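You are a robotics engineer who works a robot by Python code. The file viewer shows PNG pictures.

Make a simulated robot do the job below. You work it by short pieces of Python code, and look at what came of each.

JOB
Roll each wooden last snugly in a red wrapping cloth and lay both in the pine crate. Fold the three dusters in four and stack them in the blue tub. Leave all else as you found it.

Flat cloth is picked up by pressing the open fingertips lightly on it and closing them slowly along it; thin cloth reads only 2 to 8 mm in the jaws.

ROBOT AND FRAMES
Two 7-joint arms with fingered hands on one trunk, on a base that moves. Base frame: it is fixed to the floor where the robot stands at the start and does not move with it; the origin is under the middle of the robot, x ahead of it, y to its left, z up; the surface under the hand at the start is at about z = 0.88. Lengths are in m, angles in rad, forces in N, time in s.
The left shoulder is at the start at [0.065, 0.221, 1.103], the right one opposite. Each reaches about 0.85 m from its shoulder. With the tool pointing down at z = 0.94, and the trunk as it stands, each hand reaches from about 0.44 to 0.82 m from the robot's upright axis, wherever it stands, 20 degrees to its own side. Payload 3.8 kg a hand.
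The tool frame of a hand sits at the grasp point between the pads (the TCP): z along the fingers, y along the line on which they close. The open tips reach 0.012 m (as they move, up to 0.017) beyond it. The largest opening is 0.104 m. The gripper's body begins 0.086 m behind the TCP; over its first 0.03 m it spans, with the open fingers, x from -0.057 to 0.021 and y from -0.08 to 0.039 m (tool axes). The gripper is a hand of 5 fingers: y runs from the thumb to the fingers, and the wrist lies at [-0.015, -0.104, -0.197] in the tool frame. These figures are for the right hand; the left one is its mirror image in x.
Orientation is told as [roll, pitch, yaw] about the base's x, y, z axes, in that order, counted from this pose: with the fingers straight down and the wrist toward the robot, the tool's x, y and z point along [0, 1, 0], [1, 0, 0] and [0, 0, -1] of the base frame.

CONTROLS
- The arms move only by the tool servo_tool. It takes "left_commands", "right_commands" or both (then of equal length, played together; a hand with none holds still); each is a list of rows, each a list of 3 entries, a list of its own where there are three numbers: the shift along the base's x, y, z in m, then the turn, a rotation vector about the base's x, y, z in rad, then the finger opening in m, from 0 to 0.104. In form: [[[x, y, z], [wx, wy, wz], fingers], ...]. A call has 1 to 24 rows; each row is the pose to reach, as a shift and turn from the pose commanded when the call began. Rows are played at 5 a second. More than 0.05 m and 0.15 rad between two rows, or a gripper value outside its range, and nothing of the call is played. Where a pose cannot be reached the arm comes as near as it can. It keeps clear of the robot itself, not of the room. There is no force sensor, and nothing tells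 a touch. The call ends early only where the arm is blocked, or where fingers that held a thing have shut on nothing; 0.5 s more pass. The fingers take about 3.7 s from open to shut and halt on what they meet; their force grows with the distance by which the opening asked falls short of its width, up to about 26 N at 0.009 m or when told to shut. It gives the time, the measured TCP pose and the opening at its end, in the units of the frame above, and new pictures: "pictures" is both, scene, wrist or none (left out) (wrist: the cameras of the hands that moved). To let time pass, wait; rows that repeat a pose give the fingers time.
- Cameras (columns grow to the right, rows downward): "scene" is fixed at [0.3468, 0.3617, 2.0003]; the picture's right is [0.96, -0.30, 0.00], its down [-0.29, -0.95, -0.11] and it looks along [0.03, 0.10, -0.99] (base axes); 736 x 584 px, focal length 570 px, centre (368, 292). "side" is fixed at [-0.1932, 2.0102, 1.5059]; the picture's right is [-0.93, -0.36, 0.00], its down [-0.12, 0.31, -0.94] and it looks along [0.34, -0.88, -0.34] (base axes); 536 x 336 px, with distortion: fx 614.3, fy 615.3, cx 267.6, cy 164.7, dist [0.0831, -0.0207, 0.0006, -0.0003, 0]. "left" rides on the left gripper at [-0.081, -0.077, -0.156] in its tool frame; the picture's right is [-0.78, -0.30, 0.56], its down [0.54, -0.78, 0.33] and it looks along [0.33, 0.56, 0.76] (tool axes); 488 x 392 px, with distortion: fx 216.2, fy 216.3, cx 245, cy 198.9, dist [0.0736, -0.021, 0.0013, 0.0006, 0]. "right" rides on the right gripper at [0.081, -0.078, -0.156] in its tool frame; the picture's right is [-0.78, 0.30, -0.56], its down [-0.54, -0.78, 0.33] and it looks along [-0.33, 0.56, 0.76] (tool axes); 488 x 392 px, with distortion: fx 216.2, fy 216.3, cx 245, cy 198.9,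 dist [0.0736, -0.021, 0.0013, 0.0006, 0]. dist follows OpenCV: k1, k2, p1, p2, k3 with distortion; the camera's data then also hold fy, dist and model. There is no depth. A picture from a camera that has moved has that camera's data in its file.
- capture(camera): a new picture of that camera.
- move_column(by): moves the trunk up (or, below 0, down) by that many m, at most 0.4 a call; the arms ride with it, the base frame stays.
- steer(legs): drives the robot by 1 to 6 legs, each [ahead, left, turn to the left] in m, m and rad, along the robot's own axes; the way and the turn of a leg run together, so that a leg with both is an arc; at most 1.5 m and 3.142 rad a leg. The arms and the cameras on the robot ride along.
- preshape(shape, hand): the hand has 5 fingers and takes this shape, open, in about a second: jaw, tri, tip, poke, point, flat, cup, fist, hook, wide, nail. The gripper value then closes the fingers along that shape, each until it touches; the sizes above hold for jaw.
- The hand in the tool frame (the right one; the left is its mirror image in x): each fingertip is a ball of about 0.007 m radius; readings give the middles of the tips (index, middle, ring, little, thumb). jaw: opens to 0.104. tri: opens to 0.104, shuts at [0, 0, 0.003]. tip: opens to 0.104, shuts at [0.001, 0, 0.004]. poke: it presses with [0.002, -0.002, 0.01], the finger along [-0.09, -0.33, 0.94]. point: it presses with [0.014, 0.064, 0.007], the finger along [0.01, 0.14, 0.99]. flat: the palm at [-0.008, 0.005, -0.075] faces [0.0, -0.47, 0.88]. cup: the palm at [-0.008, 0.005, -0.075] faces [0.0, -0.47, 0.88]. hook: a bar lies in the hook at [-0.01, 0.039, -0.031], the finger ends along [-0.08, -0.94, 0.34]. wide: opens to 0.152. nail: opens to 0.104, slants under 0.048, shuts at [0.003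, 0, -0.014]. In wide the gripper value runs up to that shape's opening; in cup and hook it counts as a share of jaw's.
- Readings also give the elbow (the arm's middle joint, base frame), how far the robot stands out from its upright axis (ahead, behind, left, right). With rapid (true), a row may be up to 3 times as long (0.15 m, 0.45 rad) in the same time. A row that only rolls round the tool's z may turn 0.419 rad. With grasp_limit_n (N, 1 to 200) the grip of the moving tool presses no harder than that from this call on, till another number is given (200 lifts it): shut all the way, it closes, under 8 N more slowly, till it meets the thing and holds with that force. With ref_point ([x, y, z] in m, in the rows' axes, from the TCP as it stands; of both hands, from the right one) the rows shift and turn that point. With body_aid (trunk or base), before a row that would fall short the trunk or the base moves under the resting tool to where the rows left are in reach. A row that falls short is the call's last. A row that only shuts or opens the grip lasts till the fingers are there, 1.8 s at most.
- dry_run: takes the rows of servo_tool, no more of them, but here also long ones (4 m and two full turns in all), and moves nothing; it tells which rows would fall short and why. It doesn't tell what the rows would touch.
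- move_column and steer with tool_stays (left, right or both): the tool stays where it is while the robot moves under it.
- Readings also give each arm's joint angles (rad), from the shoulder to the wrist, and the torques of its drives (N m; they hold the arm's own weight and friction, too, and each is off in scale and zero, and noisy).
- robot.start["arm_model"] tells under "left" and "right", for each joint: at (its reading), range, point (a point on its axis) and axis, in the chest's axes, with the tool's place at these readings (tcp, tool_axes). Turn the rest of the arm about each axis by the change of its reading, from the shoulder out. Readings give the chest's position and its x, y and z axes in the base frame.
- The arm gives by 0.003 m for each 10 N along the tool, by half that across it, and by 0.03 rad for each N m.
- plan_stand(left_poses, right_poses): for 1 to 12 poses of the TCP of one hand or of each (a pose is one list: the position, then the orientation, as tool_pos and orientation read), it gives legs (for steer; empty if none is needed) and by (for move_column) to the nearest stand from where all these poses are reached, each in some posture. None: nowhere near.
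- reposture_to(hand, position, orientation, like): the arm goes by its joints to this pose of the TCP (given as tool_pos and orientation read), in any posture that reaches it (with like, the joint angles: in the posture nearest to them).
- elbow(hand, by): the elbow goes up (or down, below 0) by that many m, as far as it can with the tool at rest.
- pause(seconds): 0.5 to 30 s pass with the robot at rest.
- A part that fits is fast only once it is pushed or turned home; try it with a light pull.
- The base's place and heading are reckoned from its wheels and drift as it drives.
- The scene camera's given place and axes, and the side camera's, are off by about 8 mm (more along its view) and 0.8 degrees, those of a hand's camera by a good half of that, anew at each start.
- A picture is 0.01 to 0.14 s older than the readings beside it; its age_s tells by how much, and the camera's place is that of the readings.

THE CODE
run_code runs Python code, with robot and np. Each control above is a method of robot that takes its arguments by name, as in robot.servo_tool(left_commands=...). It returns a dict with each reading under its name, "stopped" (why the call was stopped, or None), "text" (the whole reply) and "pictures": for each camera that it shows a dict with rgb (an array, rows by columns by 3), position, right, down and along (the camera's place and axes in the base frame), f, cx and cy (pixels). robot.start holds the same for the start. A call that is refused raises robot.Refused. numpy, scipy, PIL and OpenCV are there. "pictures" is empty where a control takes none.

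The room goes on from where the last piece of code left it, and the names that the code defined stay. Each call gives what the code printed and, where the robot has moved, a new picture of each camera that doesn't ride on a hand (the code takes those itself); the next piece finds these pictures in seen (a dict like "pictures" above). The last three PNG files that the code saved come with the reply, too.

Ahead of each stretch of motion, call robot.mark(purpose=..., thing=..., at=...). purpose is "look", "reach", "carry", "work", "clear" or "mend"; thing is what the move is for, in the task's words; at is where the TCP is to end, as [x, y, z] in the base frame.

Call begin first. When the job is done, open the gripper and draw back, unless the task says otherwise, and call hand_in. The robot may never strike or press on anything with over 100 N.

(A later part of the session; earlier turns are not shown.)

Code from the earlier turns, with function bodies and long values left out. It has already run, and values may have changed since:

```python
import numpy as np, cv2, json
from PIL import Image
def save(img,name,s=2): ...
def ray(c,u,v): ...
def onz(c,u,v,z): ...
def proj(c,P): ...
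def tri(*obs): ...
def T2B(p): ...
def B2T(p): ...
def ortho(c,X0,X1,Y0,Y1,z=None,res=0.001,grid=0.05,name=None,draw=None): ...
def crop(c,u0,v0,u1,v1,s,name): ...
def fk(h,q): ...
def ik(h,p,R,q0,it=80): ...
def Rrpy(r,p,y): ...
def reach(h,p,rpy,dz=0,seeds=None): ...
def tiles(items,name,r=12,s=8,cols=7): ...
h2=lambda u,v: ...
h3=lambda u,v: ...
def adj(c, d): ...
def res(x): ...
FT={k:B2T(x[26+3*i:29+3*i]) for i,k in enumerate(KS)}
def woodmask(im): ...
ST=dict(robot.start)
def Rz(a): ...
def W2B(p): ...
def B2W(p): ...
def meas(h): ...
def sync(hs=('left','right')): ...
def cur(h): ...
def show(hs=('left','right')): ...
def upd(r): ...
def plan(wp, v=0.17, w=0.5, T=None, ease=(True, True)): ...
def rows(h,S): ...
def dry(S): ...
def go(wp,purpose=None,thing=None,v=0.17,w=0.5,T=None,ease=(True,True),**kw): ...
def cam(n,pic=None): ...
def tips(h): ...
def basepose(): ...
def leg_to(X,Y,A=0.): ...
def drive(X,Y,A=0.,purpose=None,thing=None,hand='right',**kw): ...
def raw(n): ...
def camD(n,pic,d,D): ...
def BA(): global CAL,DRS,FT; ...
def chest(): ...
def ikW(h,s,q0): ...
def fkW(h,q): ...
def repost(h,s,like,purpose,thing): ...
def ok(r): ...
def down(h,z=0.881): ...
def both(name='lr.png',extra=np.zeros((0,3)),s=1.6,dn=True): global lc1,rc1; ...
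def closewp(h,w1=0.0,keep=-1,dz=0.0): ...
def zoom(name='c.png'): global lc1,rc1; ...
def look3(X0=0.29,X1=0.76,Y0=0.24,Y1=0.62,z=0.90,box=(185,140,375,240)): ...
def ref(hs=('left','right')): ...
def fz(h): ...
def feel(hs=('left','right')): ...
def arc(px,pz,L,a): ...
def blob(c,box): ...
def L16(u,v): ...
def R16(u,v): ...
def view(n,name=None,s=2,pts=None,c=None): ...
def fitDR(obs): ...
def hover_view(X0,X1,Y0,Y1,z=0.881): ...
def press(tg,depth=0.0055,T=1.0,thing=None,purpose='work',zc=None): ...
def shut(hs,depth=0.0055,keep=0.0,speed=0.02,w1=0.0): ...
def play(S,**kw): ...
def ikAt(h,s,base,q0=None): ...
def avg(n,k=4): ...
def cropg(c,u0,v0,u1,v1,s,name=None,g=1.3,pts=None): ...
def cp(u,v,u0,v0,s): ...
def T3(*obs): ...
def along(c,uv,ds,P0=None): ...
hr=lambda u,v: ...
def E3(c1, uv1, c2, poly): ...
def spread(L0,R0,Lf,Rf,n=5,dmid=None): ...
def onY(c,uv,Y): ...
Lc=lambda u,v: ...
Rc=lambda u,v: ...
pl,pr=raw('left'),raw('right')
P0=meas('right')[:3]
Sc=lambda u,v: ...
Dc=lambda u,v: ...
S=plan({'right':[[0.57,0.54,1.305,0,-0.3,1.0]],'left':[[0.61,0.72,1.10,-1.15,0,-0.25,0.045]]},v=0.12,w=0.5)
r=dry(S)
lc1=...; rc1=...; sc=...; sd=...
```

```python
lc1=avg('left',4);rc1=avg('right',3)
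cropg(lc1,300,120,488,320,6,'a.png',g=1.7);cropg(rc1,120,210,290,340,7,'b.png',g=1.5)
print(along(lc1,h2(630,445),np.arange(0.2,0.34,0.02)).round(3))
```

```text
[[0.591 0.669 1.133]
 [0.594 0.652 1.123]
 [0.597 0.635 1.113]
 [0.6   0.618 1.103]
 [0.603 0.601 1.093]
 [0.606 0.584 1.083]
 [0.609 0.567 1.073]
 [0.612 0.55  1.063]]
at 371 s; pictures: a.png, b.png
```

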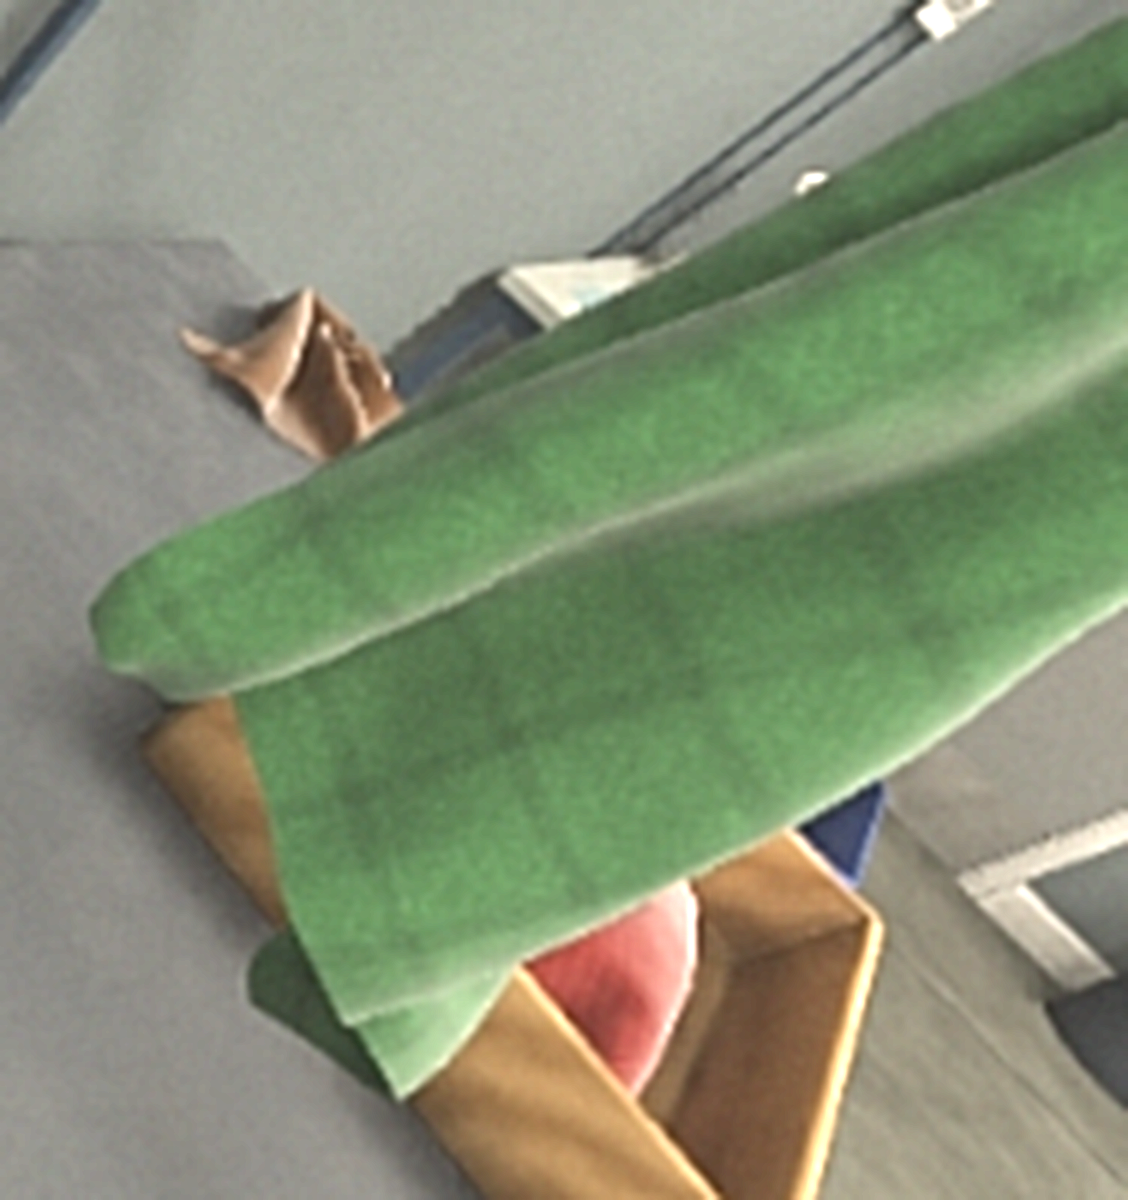

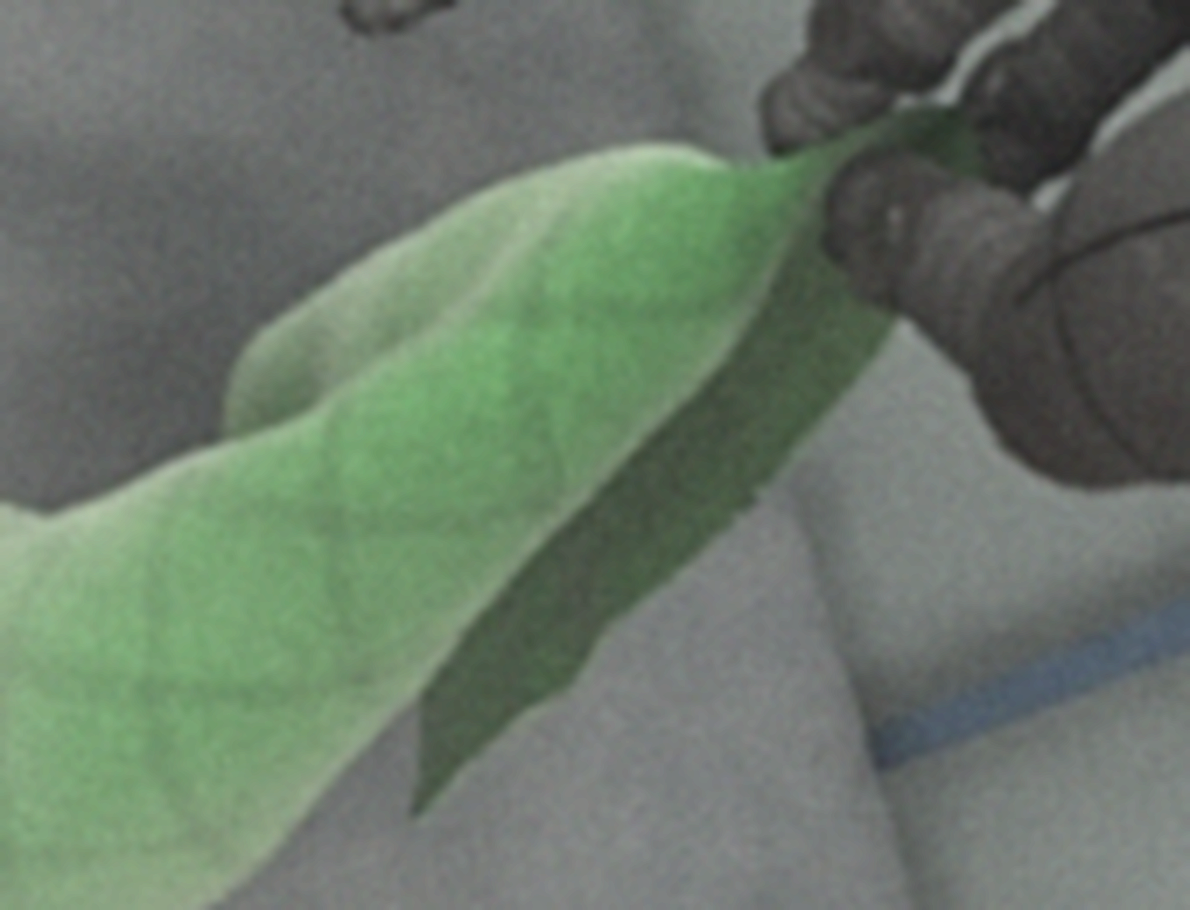

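```python
tp=tips('left');print(tp)
cropg(rc1,120,170,220,290,9,'b.png',g=1.5,pts=tp)
Lc=lambda u,v:(lc1,cp(u,v,300,120,6));Rc=lambda u,v:(rc1,cp(u,v,120,210,7))
sil=[Rc(*p)[1] for p in((225,440),(228,390),(255,340),(340,280),(480,195),(600,150))]
for p in((95,620),(110,665),(180,695),(160,600),(300,580),(450,520),(600,460)): print(p,E3(lc1,Lc(*p)[1],rc1,sil))
print('G2',T3((rc1,hr(1337,652)),(sc,cp(724,714,160,10,5))))
```

```text
[[0.637  0.7071 1.104 ]
 [0.6377 0.7135 1.0884]
 [0.6422 0.724  1.0737]
 [0.6472 0.7389 1.0657]
 [0.5807 0.7247 1.099 ]]
(95, 620) (array([0.5991, 0.6172, 1.1028]), np.float64(0.15))
(110, 665) (array([0.5916, 0.6135, 1.0973]), np.float64(0.21))
(180, 695) (array([0.5809, 0.604 , 1.0997]), np.float64(0.06))
(160, 600) (array([0.5952, 0.6138, 1.1141]), np.float64(0.25))
(300, 580) (array([0.5848, 0.6049, 1.1326]), np.float64(0.13))
(450, 520) (array([0.5795, 0.5989, 1.1559]), np.float64(0.05))
(600, 460) (array([0.5748, 0.5931, 1.1763]), np.float64(0.31))
G2 (array([0.6016, 0.5044, 1.1064]), array([0.0016, 0.0016]))
at 371 s; pictures: b.png
```

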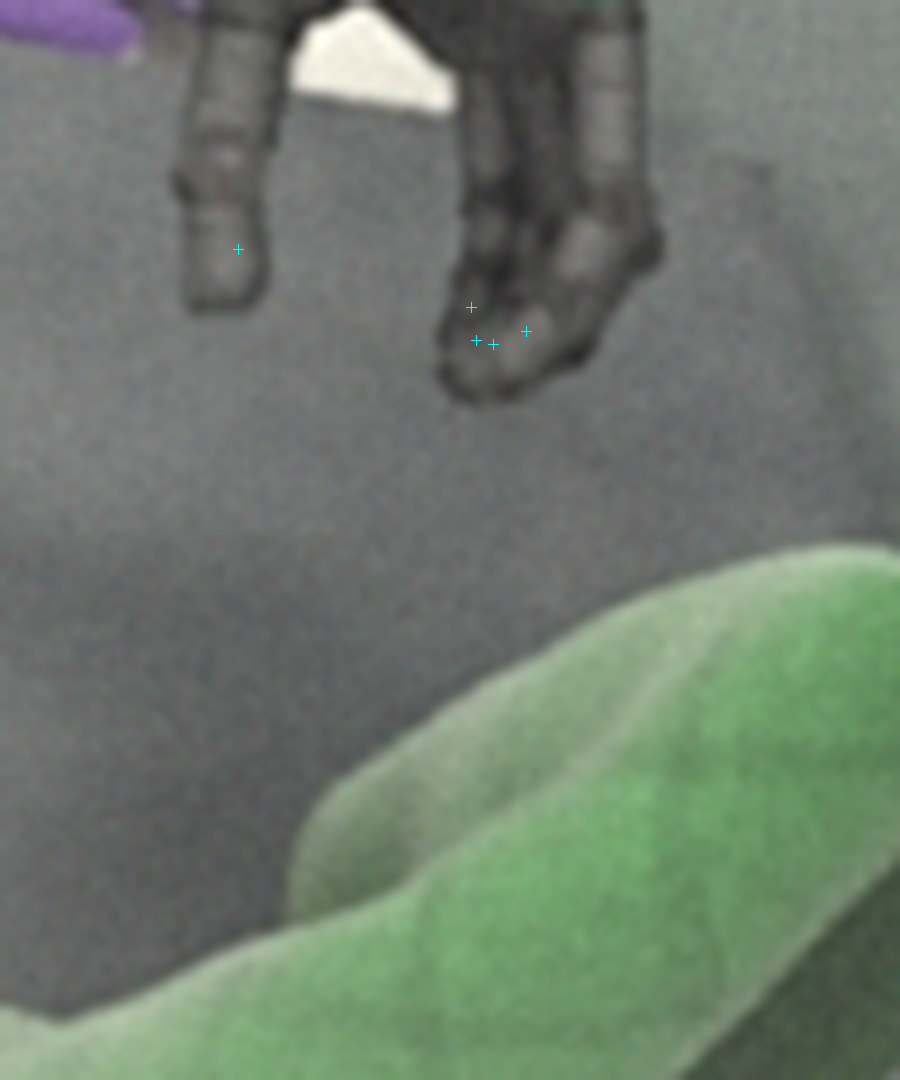

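```python
go({'left':[[0.60,0.66,1.115,-1.15,0,-0.25,0.052],[0.591,0.603,1.115,-1.15,0,-0.25,0.052]]},'reach','green duster',v=0.08)
lc1=avg('left',2);rc1=avg('right',2)
Image.fromarray(np.hstack([cropg(lc1,200,150,360,310,6,g=1.6),cropg(rc1,100,180,260,340,6,g=1.5)])).save('a.png');print(tips('left'))
cropg(cam('side'),200,80,320,200,7,'c.png',g=1.3);
```

```text
[[0.6217 0.5879 1.1198]
 [0.6227 0.595  1.104 ]
 [0.6266 0.6051 1.0903]
 [0.6315 0.6213 1.0812]
 [0.5578 0.6081 1.1148]]
at 373 s; pictures: scene, side, a.png, c.png
```

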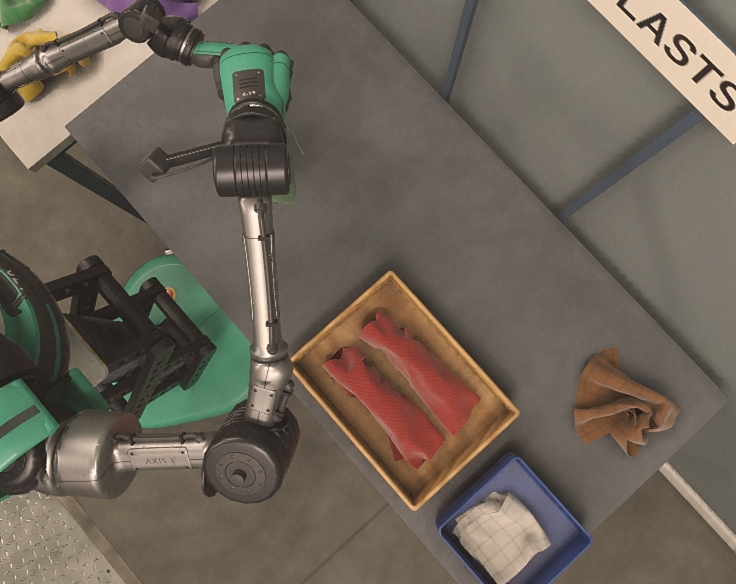

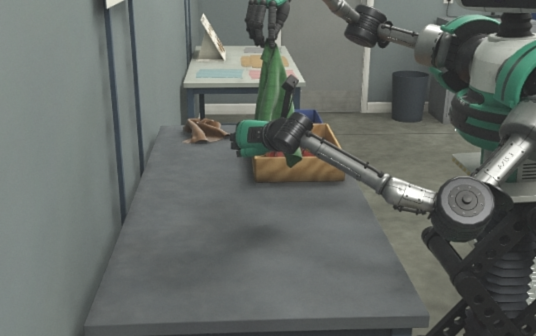

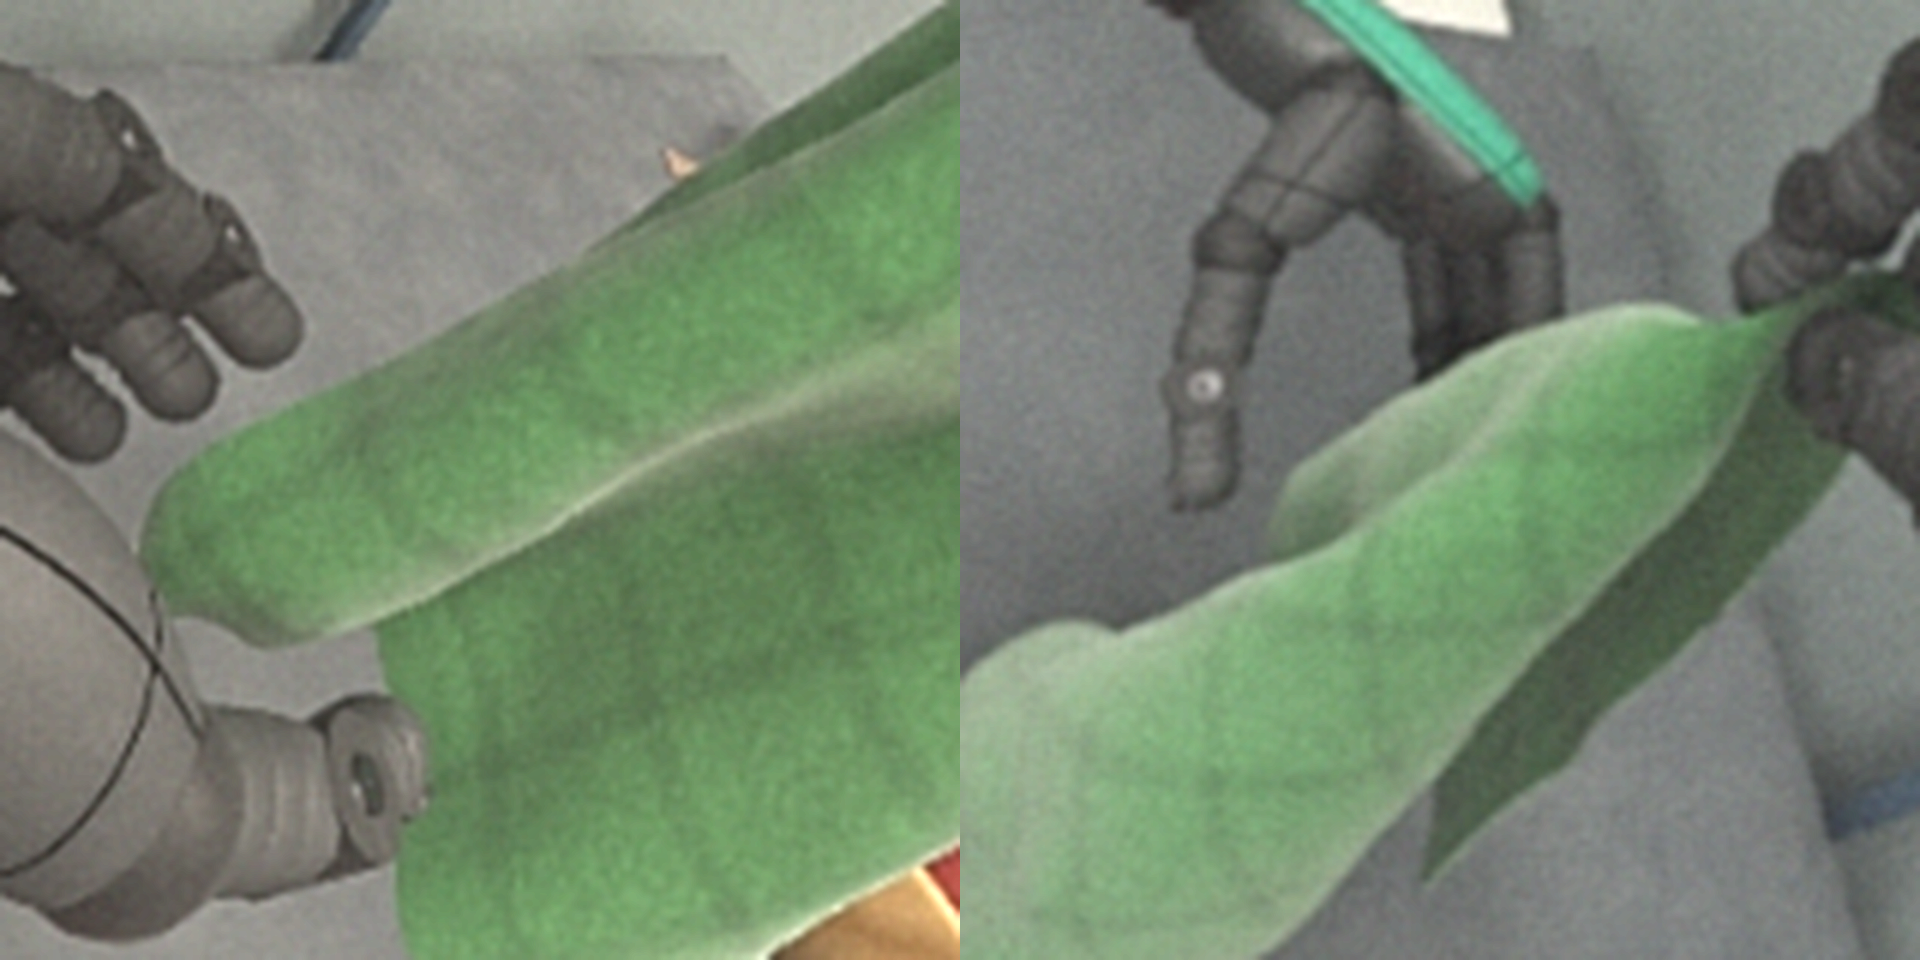

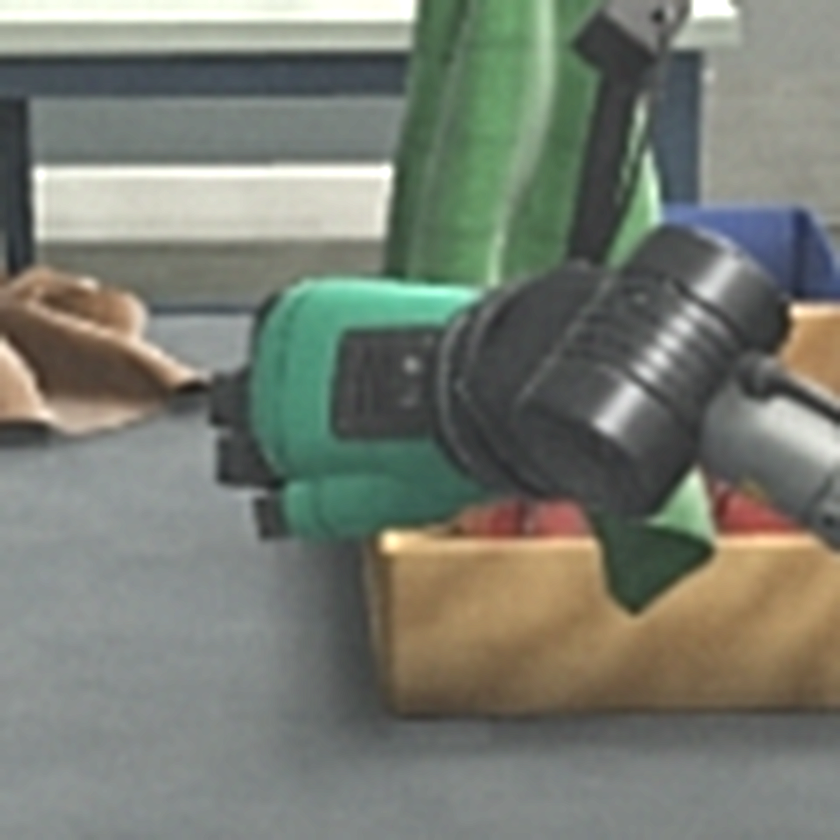

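```python
go({'left':[[0.589,0.602,1.115,None,None,None,0.0]]},'work','green duster',T=[1.9],grasp_limit_n=200)
print(ST['left_width'])
a=cropg(cam('left'),200,150,360,310,6,'a.png',g=1.6)
La=cur('left');Ra=cur('right');print(np.linalg.norm(La[:3]-Ra[:3]))
wp=spread(La,Ra,[0.50,0.68,1.15,-0.12,-0.15,-0.3],[0.50,0.485,1.15,0.12,-0.15,0.3],dmid=0.01)
S=plan(wp,v=0.12,w=0.5);r=dry(S)
if 'every row' in r['text']:
    robot.mark(purpose='work',thing='green duster',at=W2B(S['left'][-1,:3]).tolist());play(S)
    show();both('b.png',s=2,dn=False);cropg(cam('side'),160,20,420,280,4,'c.png',g=1.2);
```

```text
0.0092
0.20076105199963448
DRY 11 every row is in reach
left fingertips at the last pose, as now bent (base frame): [[0.19, 0.797, 1.149], [0.175, 0.816, 1.149], [0.176, 0.833, 1.148], [0.174, 0.848, 1.158], [0.179, 0.799, 1.154]]
right fingertips at the last pose, as now bent (base frame): [[0.252, 0.642, 1.149], [0.268, 0.624, 1.147], [0.275, 0.607, 1.147], [0.286, 0.595, 1.157], [0.255, 0.628, 1.15]]
t 381.1 stopped None base [-0.214, 0.5453, 0.45] chest [-0.2303, 0.538, 1.2583]
left [ 0.4995  0.6796  1.15   -0.122  -0.15   -0.3008] cmd [ 0.5   0.68  1.15 -0.12 -0.15 -0.3   0.  ] w 0.0016 
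   q [1.157, 0.782, -0.859, 2.166, 0.96, -1.443, 0.85] tau [13.66, 0.97, 7.41, 0.94, -0.47, 0.72, -0.02] elb [0.2575 1.0194 1.1759]
right [ 0.5     0.4843  1.1499  0.121  -0.152   0.3022] cmd [ 0.5    0.485  1.15   0.12  -0.15   0.3    0.   ] w 0.0005 
   q [1.669, 1.157, -1.4, 2.234, 1.192, -1.112, 0.934] tau [12.58, -0.42, 6.86, -0.44, -0.6, 0.86, -0.15] elb [0.2171 0.1301 1.27  ]
at 383 s; pictures: scene, side, a.png, b.png, c.png
```

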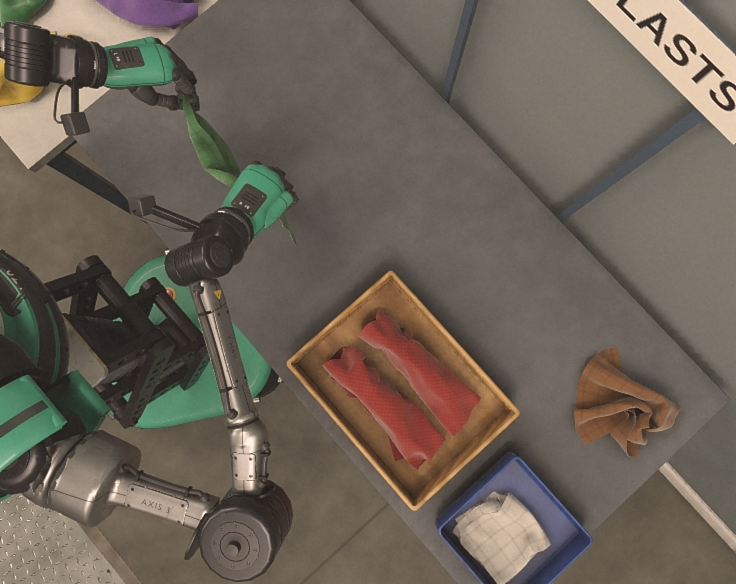

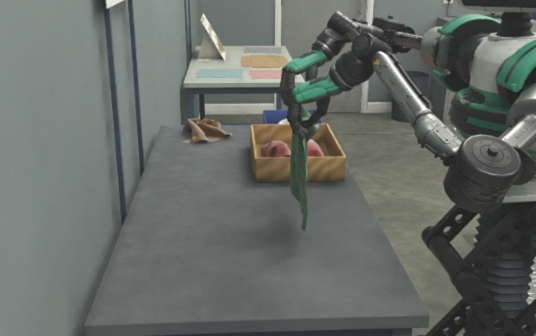

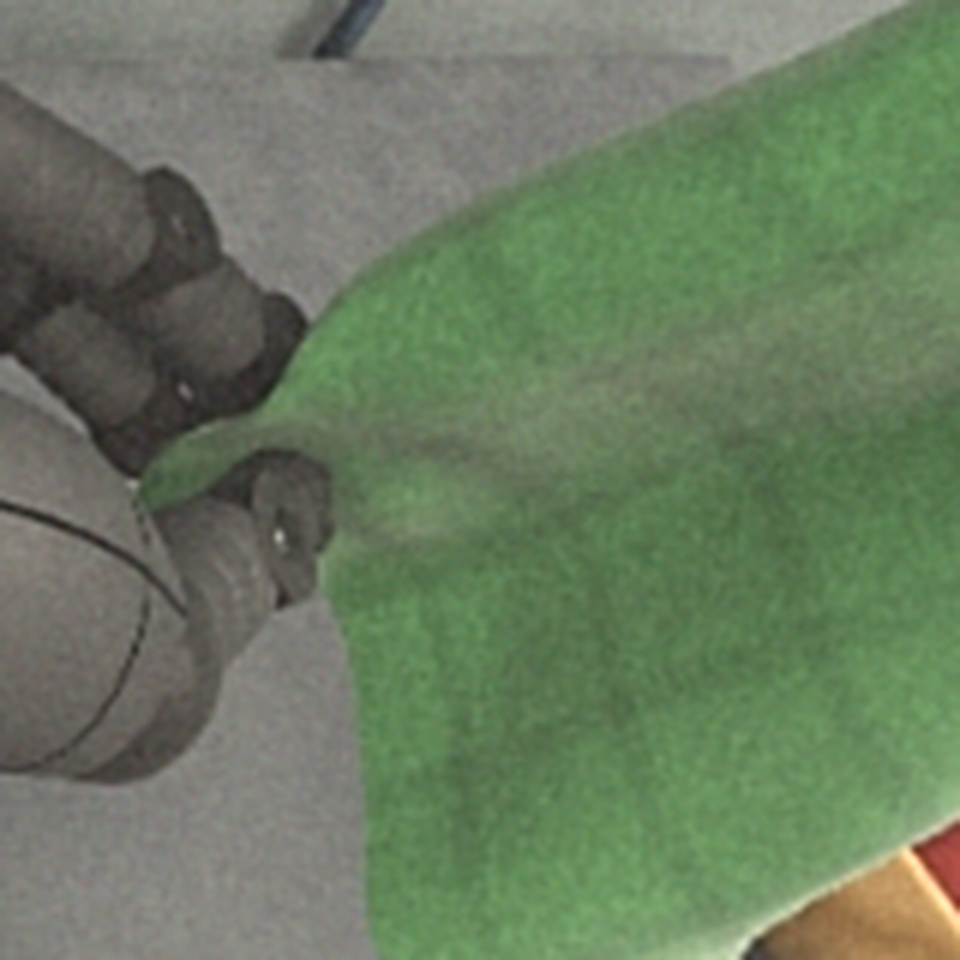

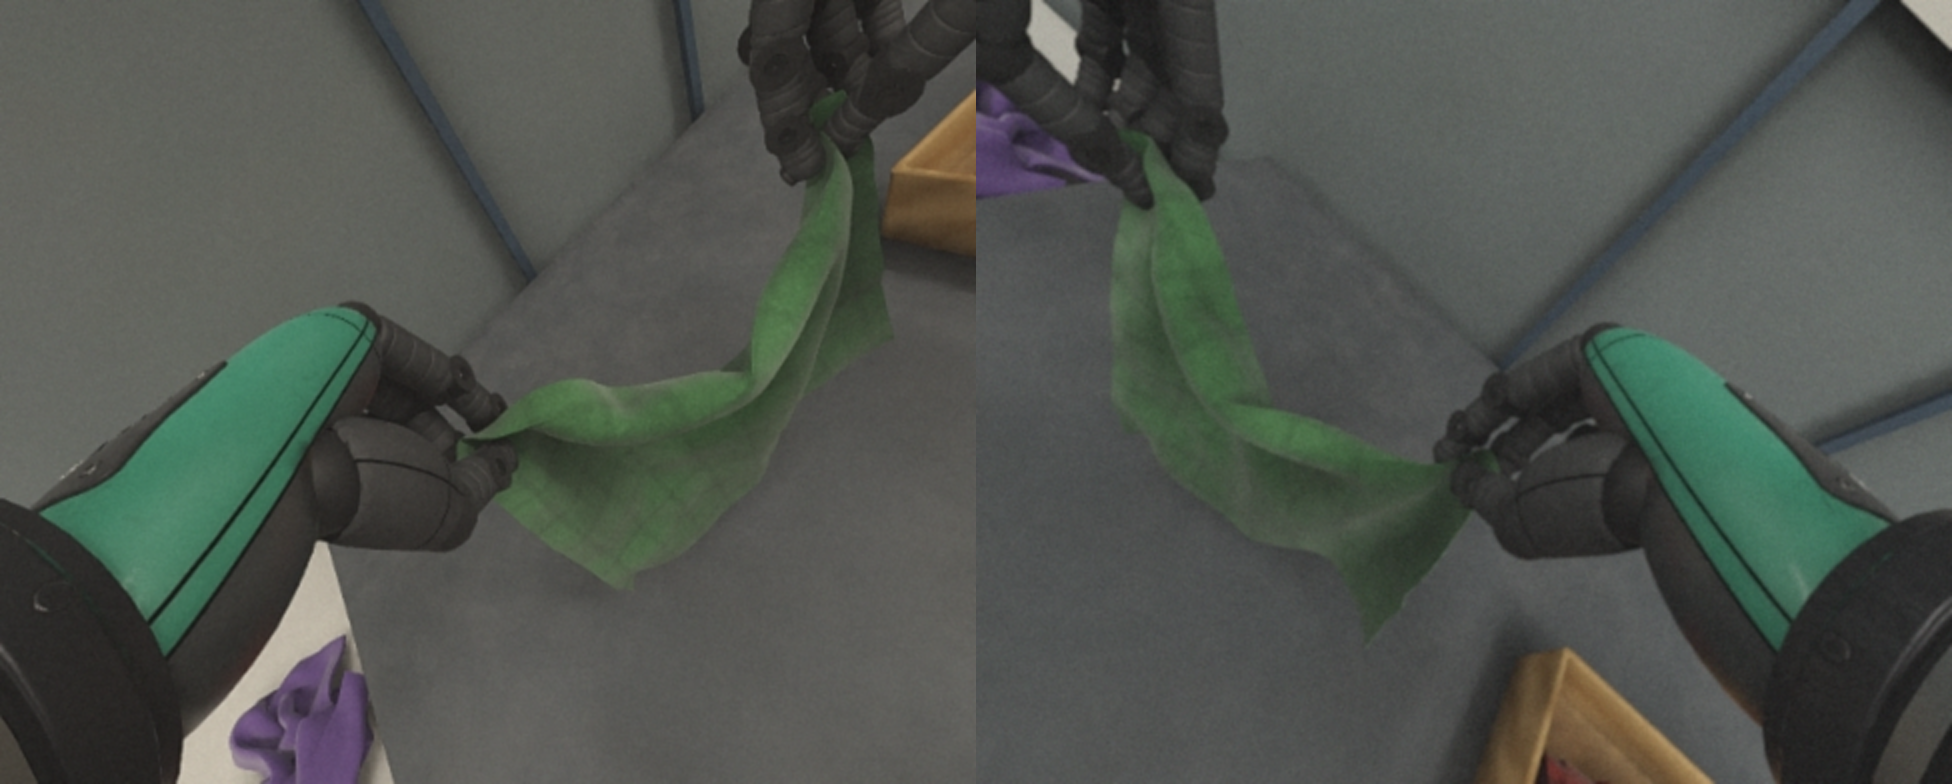

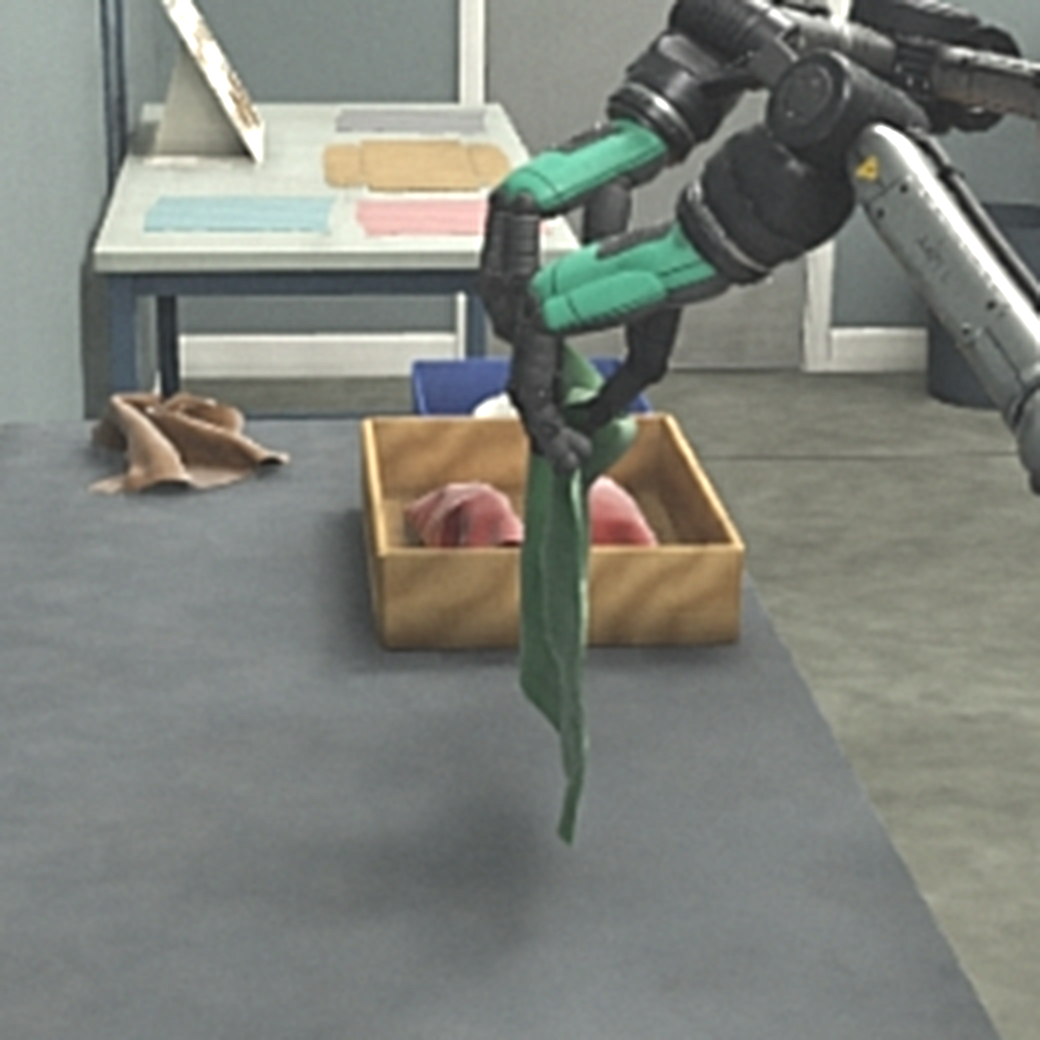

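```python
sd=avg('side',2);lc1=avg('left',3);rc1=avg('right',3);sc=avg('scene',3)
print('LR',T3((lc1,h2(893,338)),(rc1,hr(1368,645))))
print('LL',T3((lc1,h2(628,588)),(rc1,hr(1125,430))),T3((lc1,h2(628,588)),(sd,cp(568,843,160,20,4))))
print('V',T3((lc1,h2(752,375)),(rc1,hr(1266,402))),T3((lc1,h2(750,397)),(rc1,hr(1222,406))))
cropg(sc,160,80,310,250,6,'a.png',g=1.6);cropg(lc1,220,30,470,310,4,'b.png',g=1.8);
```

```text
LR (array([0.4857, 0.4405, 0.975 ]), array([0.0067, 0.0067]))
LL (array([0.5   , 0.6836, 0.9116]), array([0.0035, 0.0035])) (array([0.5042, 0.6828, 0.918 ]), array([0.0025, 0.0025]))
V (array([0.4735, 0.5716, 1.1226]), array([0.0058, 0.0058])) (array([0.4636, 0.5808, 1.122 ]), array([0.0022, 0.0022]))
at 384 s; pictures: a.png, b.png
```

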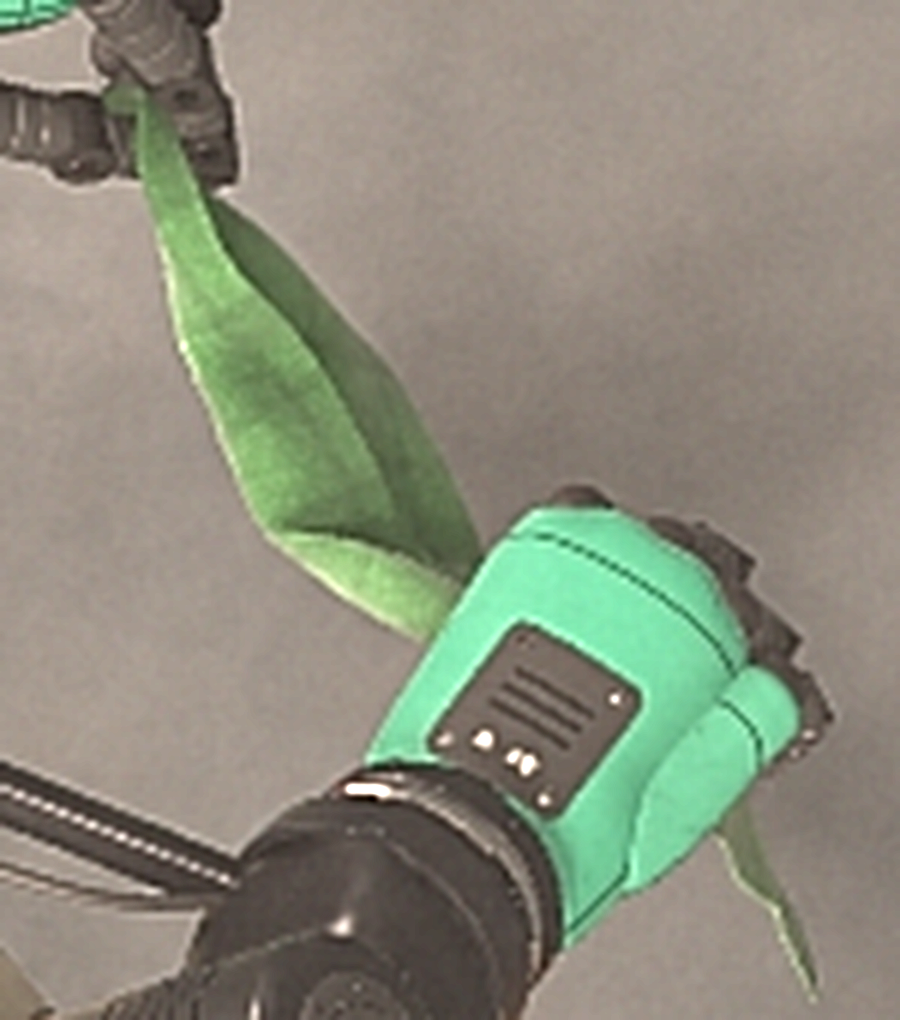

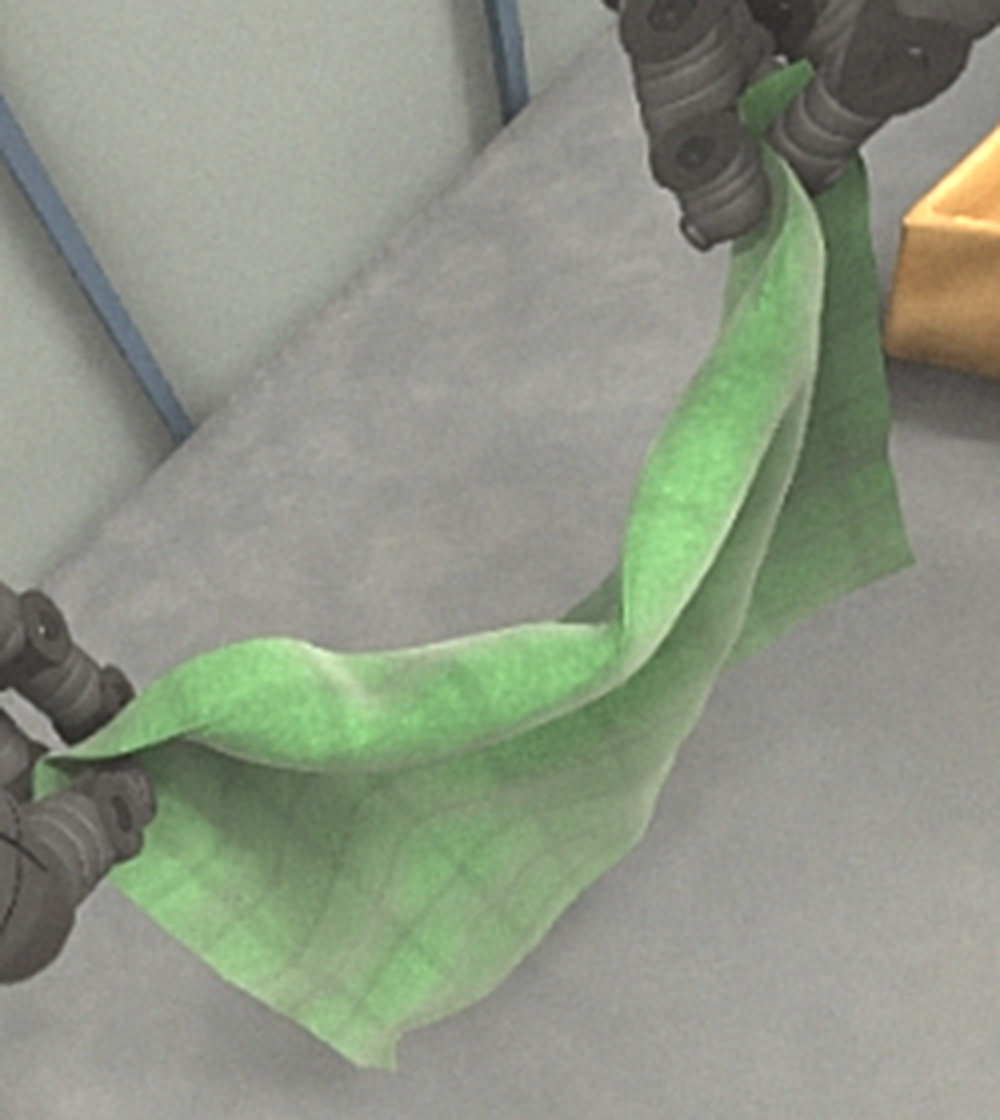

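```python
La=cur('left');Ra=cur('right')
wp=spread(La,Ra,[0.58,0.63,1.29,-0.1,-0.3,-0.3],[0.575,0.565,1.10,1.1,0,0.1],n=4,dmid=0.005)
S=plan(wp,v=0.12,w=0.5);r=dry(S)
if 'every row' in r['text']:
    robot.mark(purpose='mend',thing='green duster',at=W2B(S['right'][-1,:3]).tolist());play(S)
    go({'right':[[0.575,0.563,1.10,None,None,None,0.03],[0.575,0.50,1.10,None,None,None,0.05]]},'mend','green duster',T=[1.0,1.0])
    lc1=avg('left',3);rc1=avg('right',3);sc=avg('scene',3);sd=avg('side',3)
    both('b.png',s=2,dn=False)
    Image.fromarray(np.hstack([cropg(sc,160,10,340,190,5,g=1.4),cropg(sd,180,20,360,200,5,g=1.3)])).save('c.png');show()
```

```text
DRY 11 every row is in reach
left fingertips at the last pose, as now bent (base frame): [[0.285, 0.783, 1.29], [0.266, 0.803, 1.29], [0.268, 0.82, 1.288], [0.266, 0.836, 1.299], [0.273, 0.785, 1.294]]
right fingertips at the last pose, as now bent (base frame): [[0.293, 0.742, 1.11], [0.297, 0.731, 1.089], [0.299, 0.72, 1.075], [0.309, 0.706, 1.067], [0.291, 0.731, 1.102]]
t 390.2 stopped None base [-0.214, 0.5452, 0.45] chest [-0.23, 0.5379, 1.2575]
left [ 0.5802  0.6294  1.2902 -0.098  -0.302  -0.3028] cmd [ 0.58  0.63  1.29 -0.1  -0.3  -0.3   0.  ] w 0.0016 
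   q [1.501, 0.464, -0.866, 1.747, 0.937, -1.489, 0.733] tau [16.8, -0.04, 6.85, 0.7, -0.61, 0.77, 0.06] elb [0.3225 0.942  1.244 ]
right [ 0.5748  0.4985  1.1001  1.098  -0.002   0.1032] cmd [0.575 0.5   1.1   1.1   0.    0.1   0.05 ] w 0.0494 
   q [1.105, 1.129, -1.178, 1.782, 2.08, -0.469, 0.473] tau [14.15, 3.18, 7.77, 2.08, 0.32, 0.98, -0.21] elb [0.2097 0.1333 1.193 ]
at 393 s; pictures: scene, side, b.png, c.png
```

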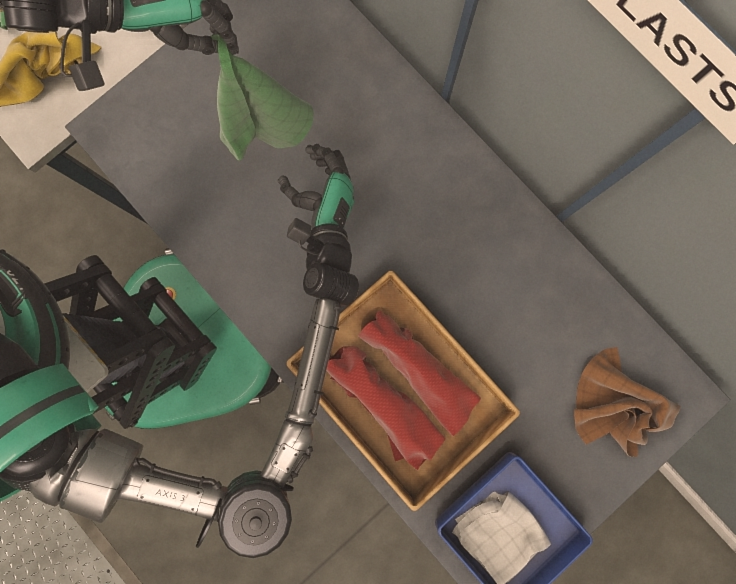

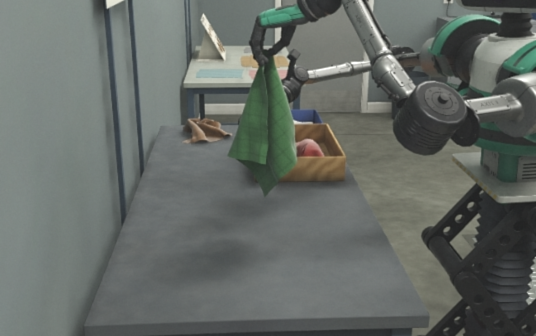

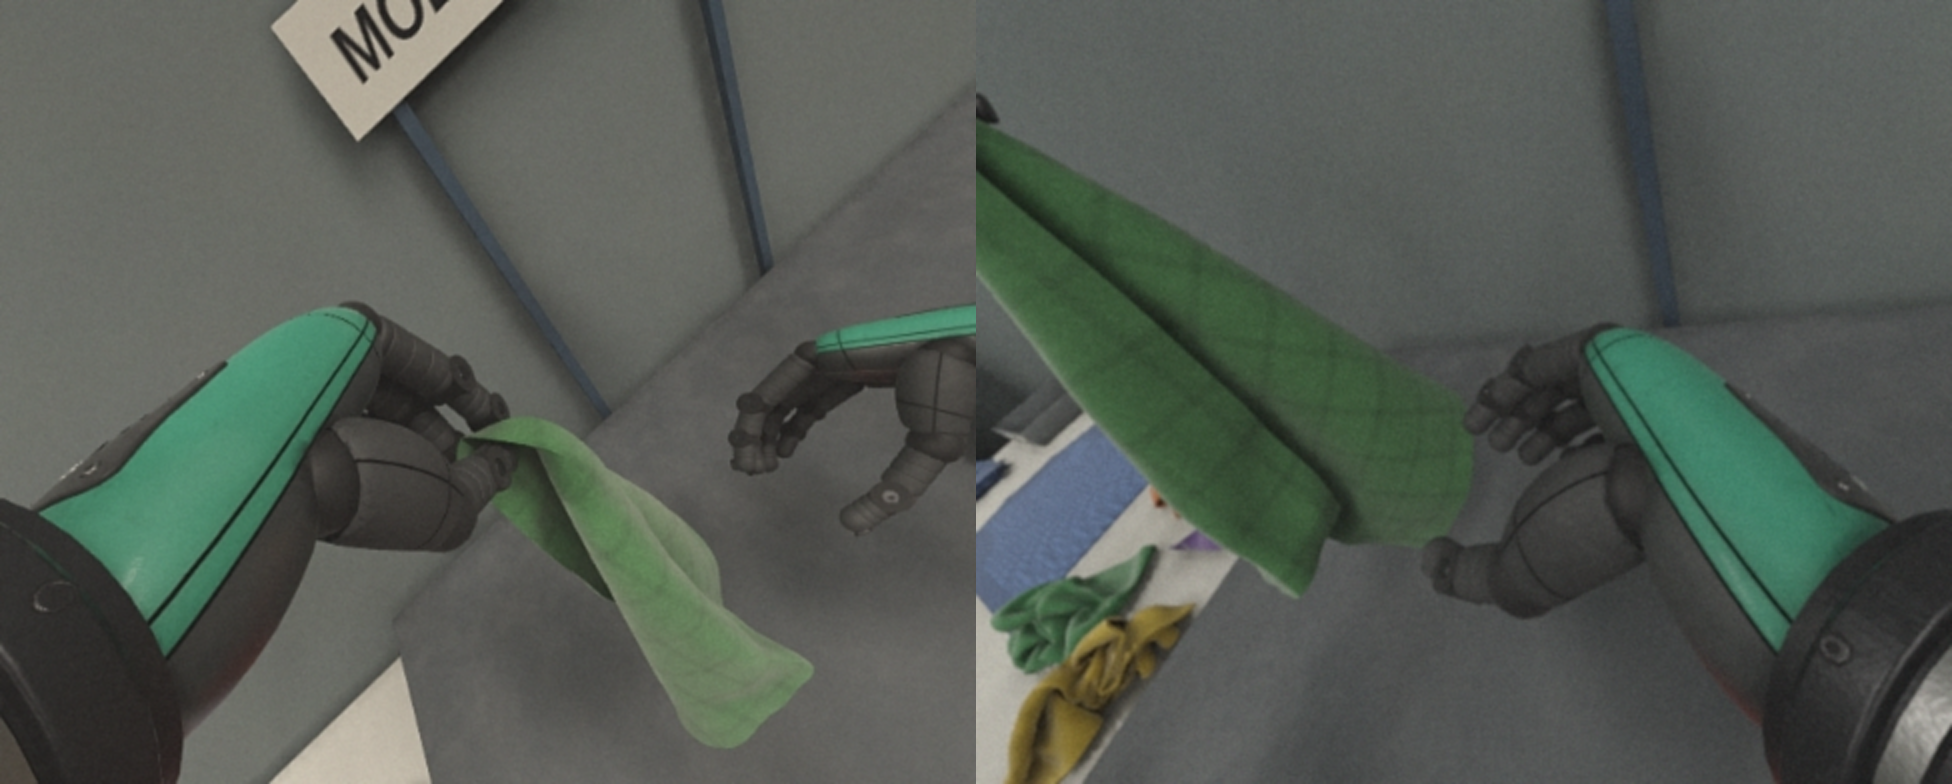

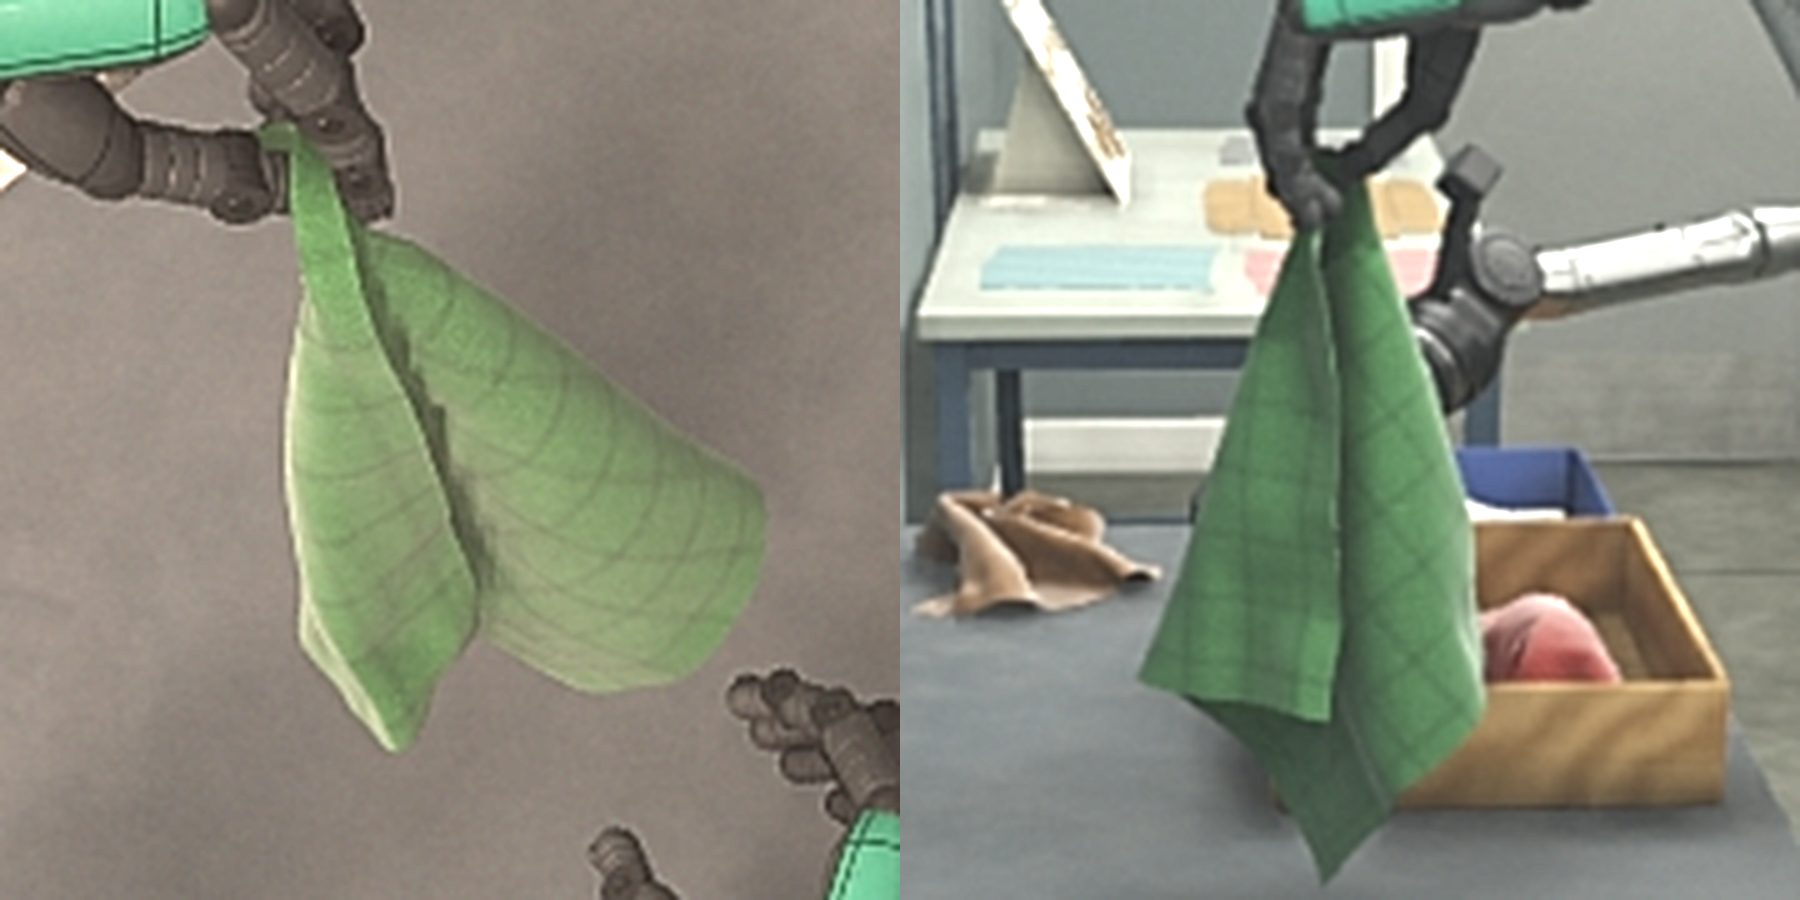

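```python
P0=meas('left')[:3];print(P0)
Sc=lambda u,v:(sc,cp(u,v,160,10,5));Dc=lambda u,v:(sd,cp(u-900,v,180,20,5))
for n,obs in dict(TR=[(rc1,hr(1341,508)),Sc(476,592)],TRl=[(rc1,hr(1341,508)),(lc1,h2(813,668))],kink=[(rc1,hr(1325,540)),Sc(440,680)],foldend=[(rc1,hr(1298,597)),Sc(400,750)],fe2=[(rc1,hr(1298,597)),(lc1,h2(813,668))],farlobe=[(rc1,hr(1465,410)),Sc(765,500)],fl2=[(rc1,hr(1430,545)),Sc(690,680)],LL=[Dc(1328,720),(lc1,h2(612,600))]).items():
    P,e=T3(*obs);print(n,P,e,(P-P0).round(3),round(np.linalg.norm(P-P0),3))
cropg(rc1,60,130,270,320,6,'b.png',g=2.0);cropg(sc,205,70,325,170,9,'a.png',g=1.6);cropg(lc1,230,195,420,385,6,'c.png',g=1.5);
```

```text
[0.5802 0.6294 1.2902]
TR [0.5679 0.6114 1.0571] [0.0047 0.0047] [-0.012 -0.018 -0.233] 0.234
TRl [0.5326 0.573  1.087 ] [0.0213 0.0213] [-0.048 -0.056 -0.203] 0.216
kink [0.54   0.5858 1.0774] [0.0012 0.0012] [-0.04  -0.044 -0.213] 0.221
foldend [0.5125 0.5722 1.0857] [0.0025 0.0025] [-0.068 -0.057 -0.204] 0.223
fe2 [0.5108 0.5745 1.0837] [0.0008 0.0008] [-0.069 -0.055 -0.206] 0.225
farlobe [0.6757 0.5868 1.0177] [0.0022 0.0022] [ 0.096 -0.043 -0.272] 0.292
fl2 [0.5886 0.5551 1.0241] [0.0241 0.0241] [ 0.008 -0.074 -0.266] 0.276
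LL [0.5987 0.6455 1.07  ] [0.014 0.014] [ 0.019  0.016 -0.22 ] 0.222
at 393 s; pictures: b.png, a.png, c.png
```

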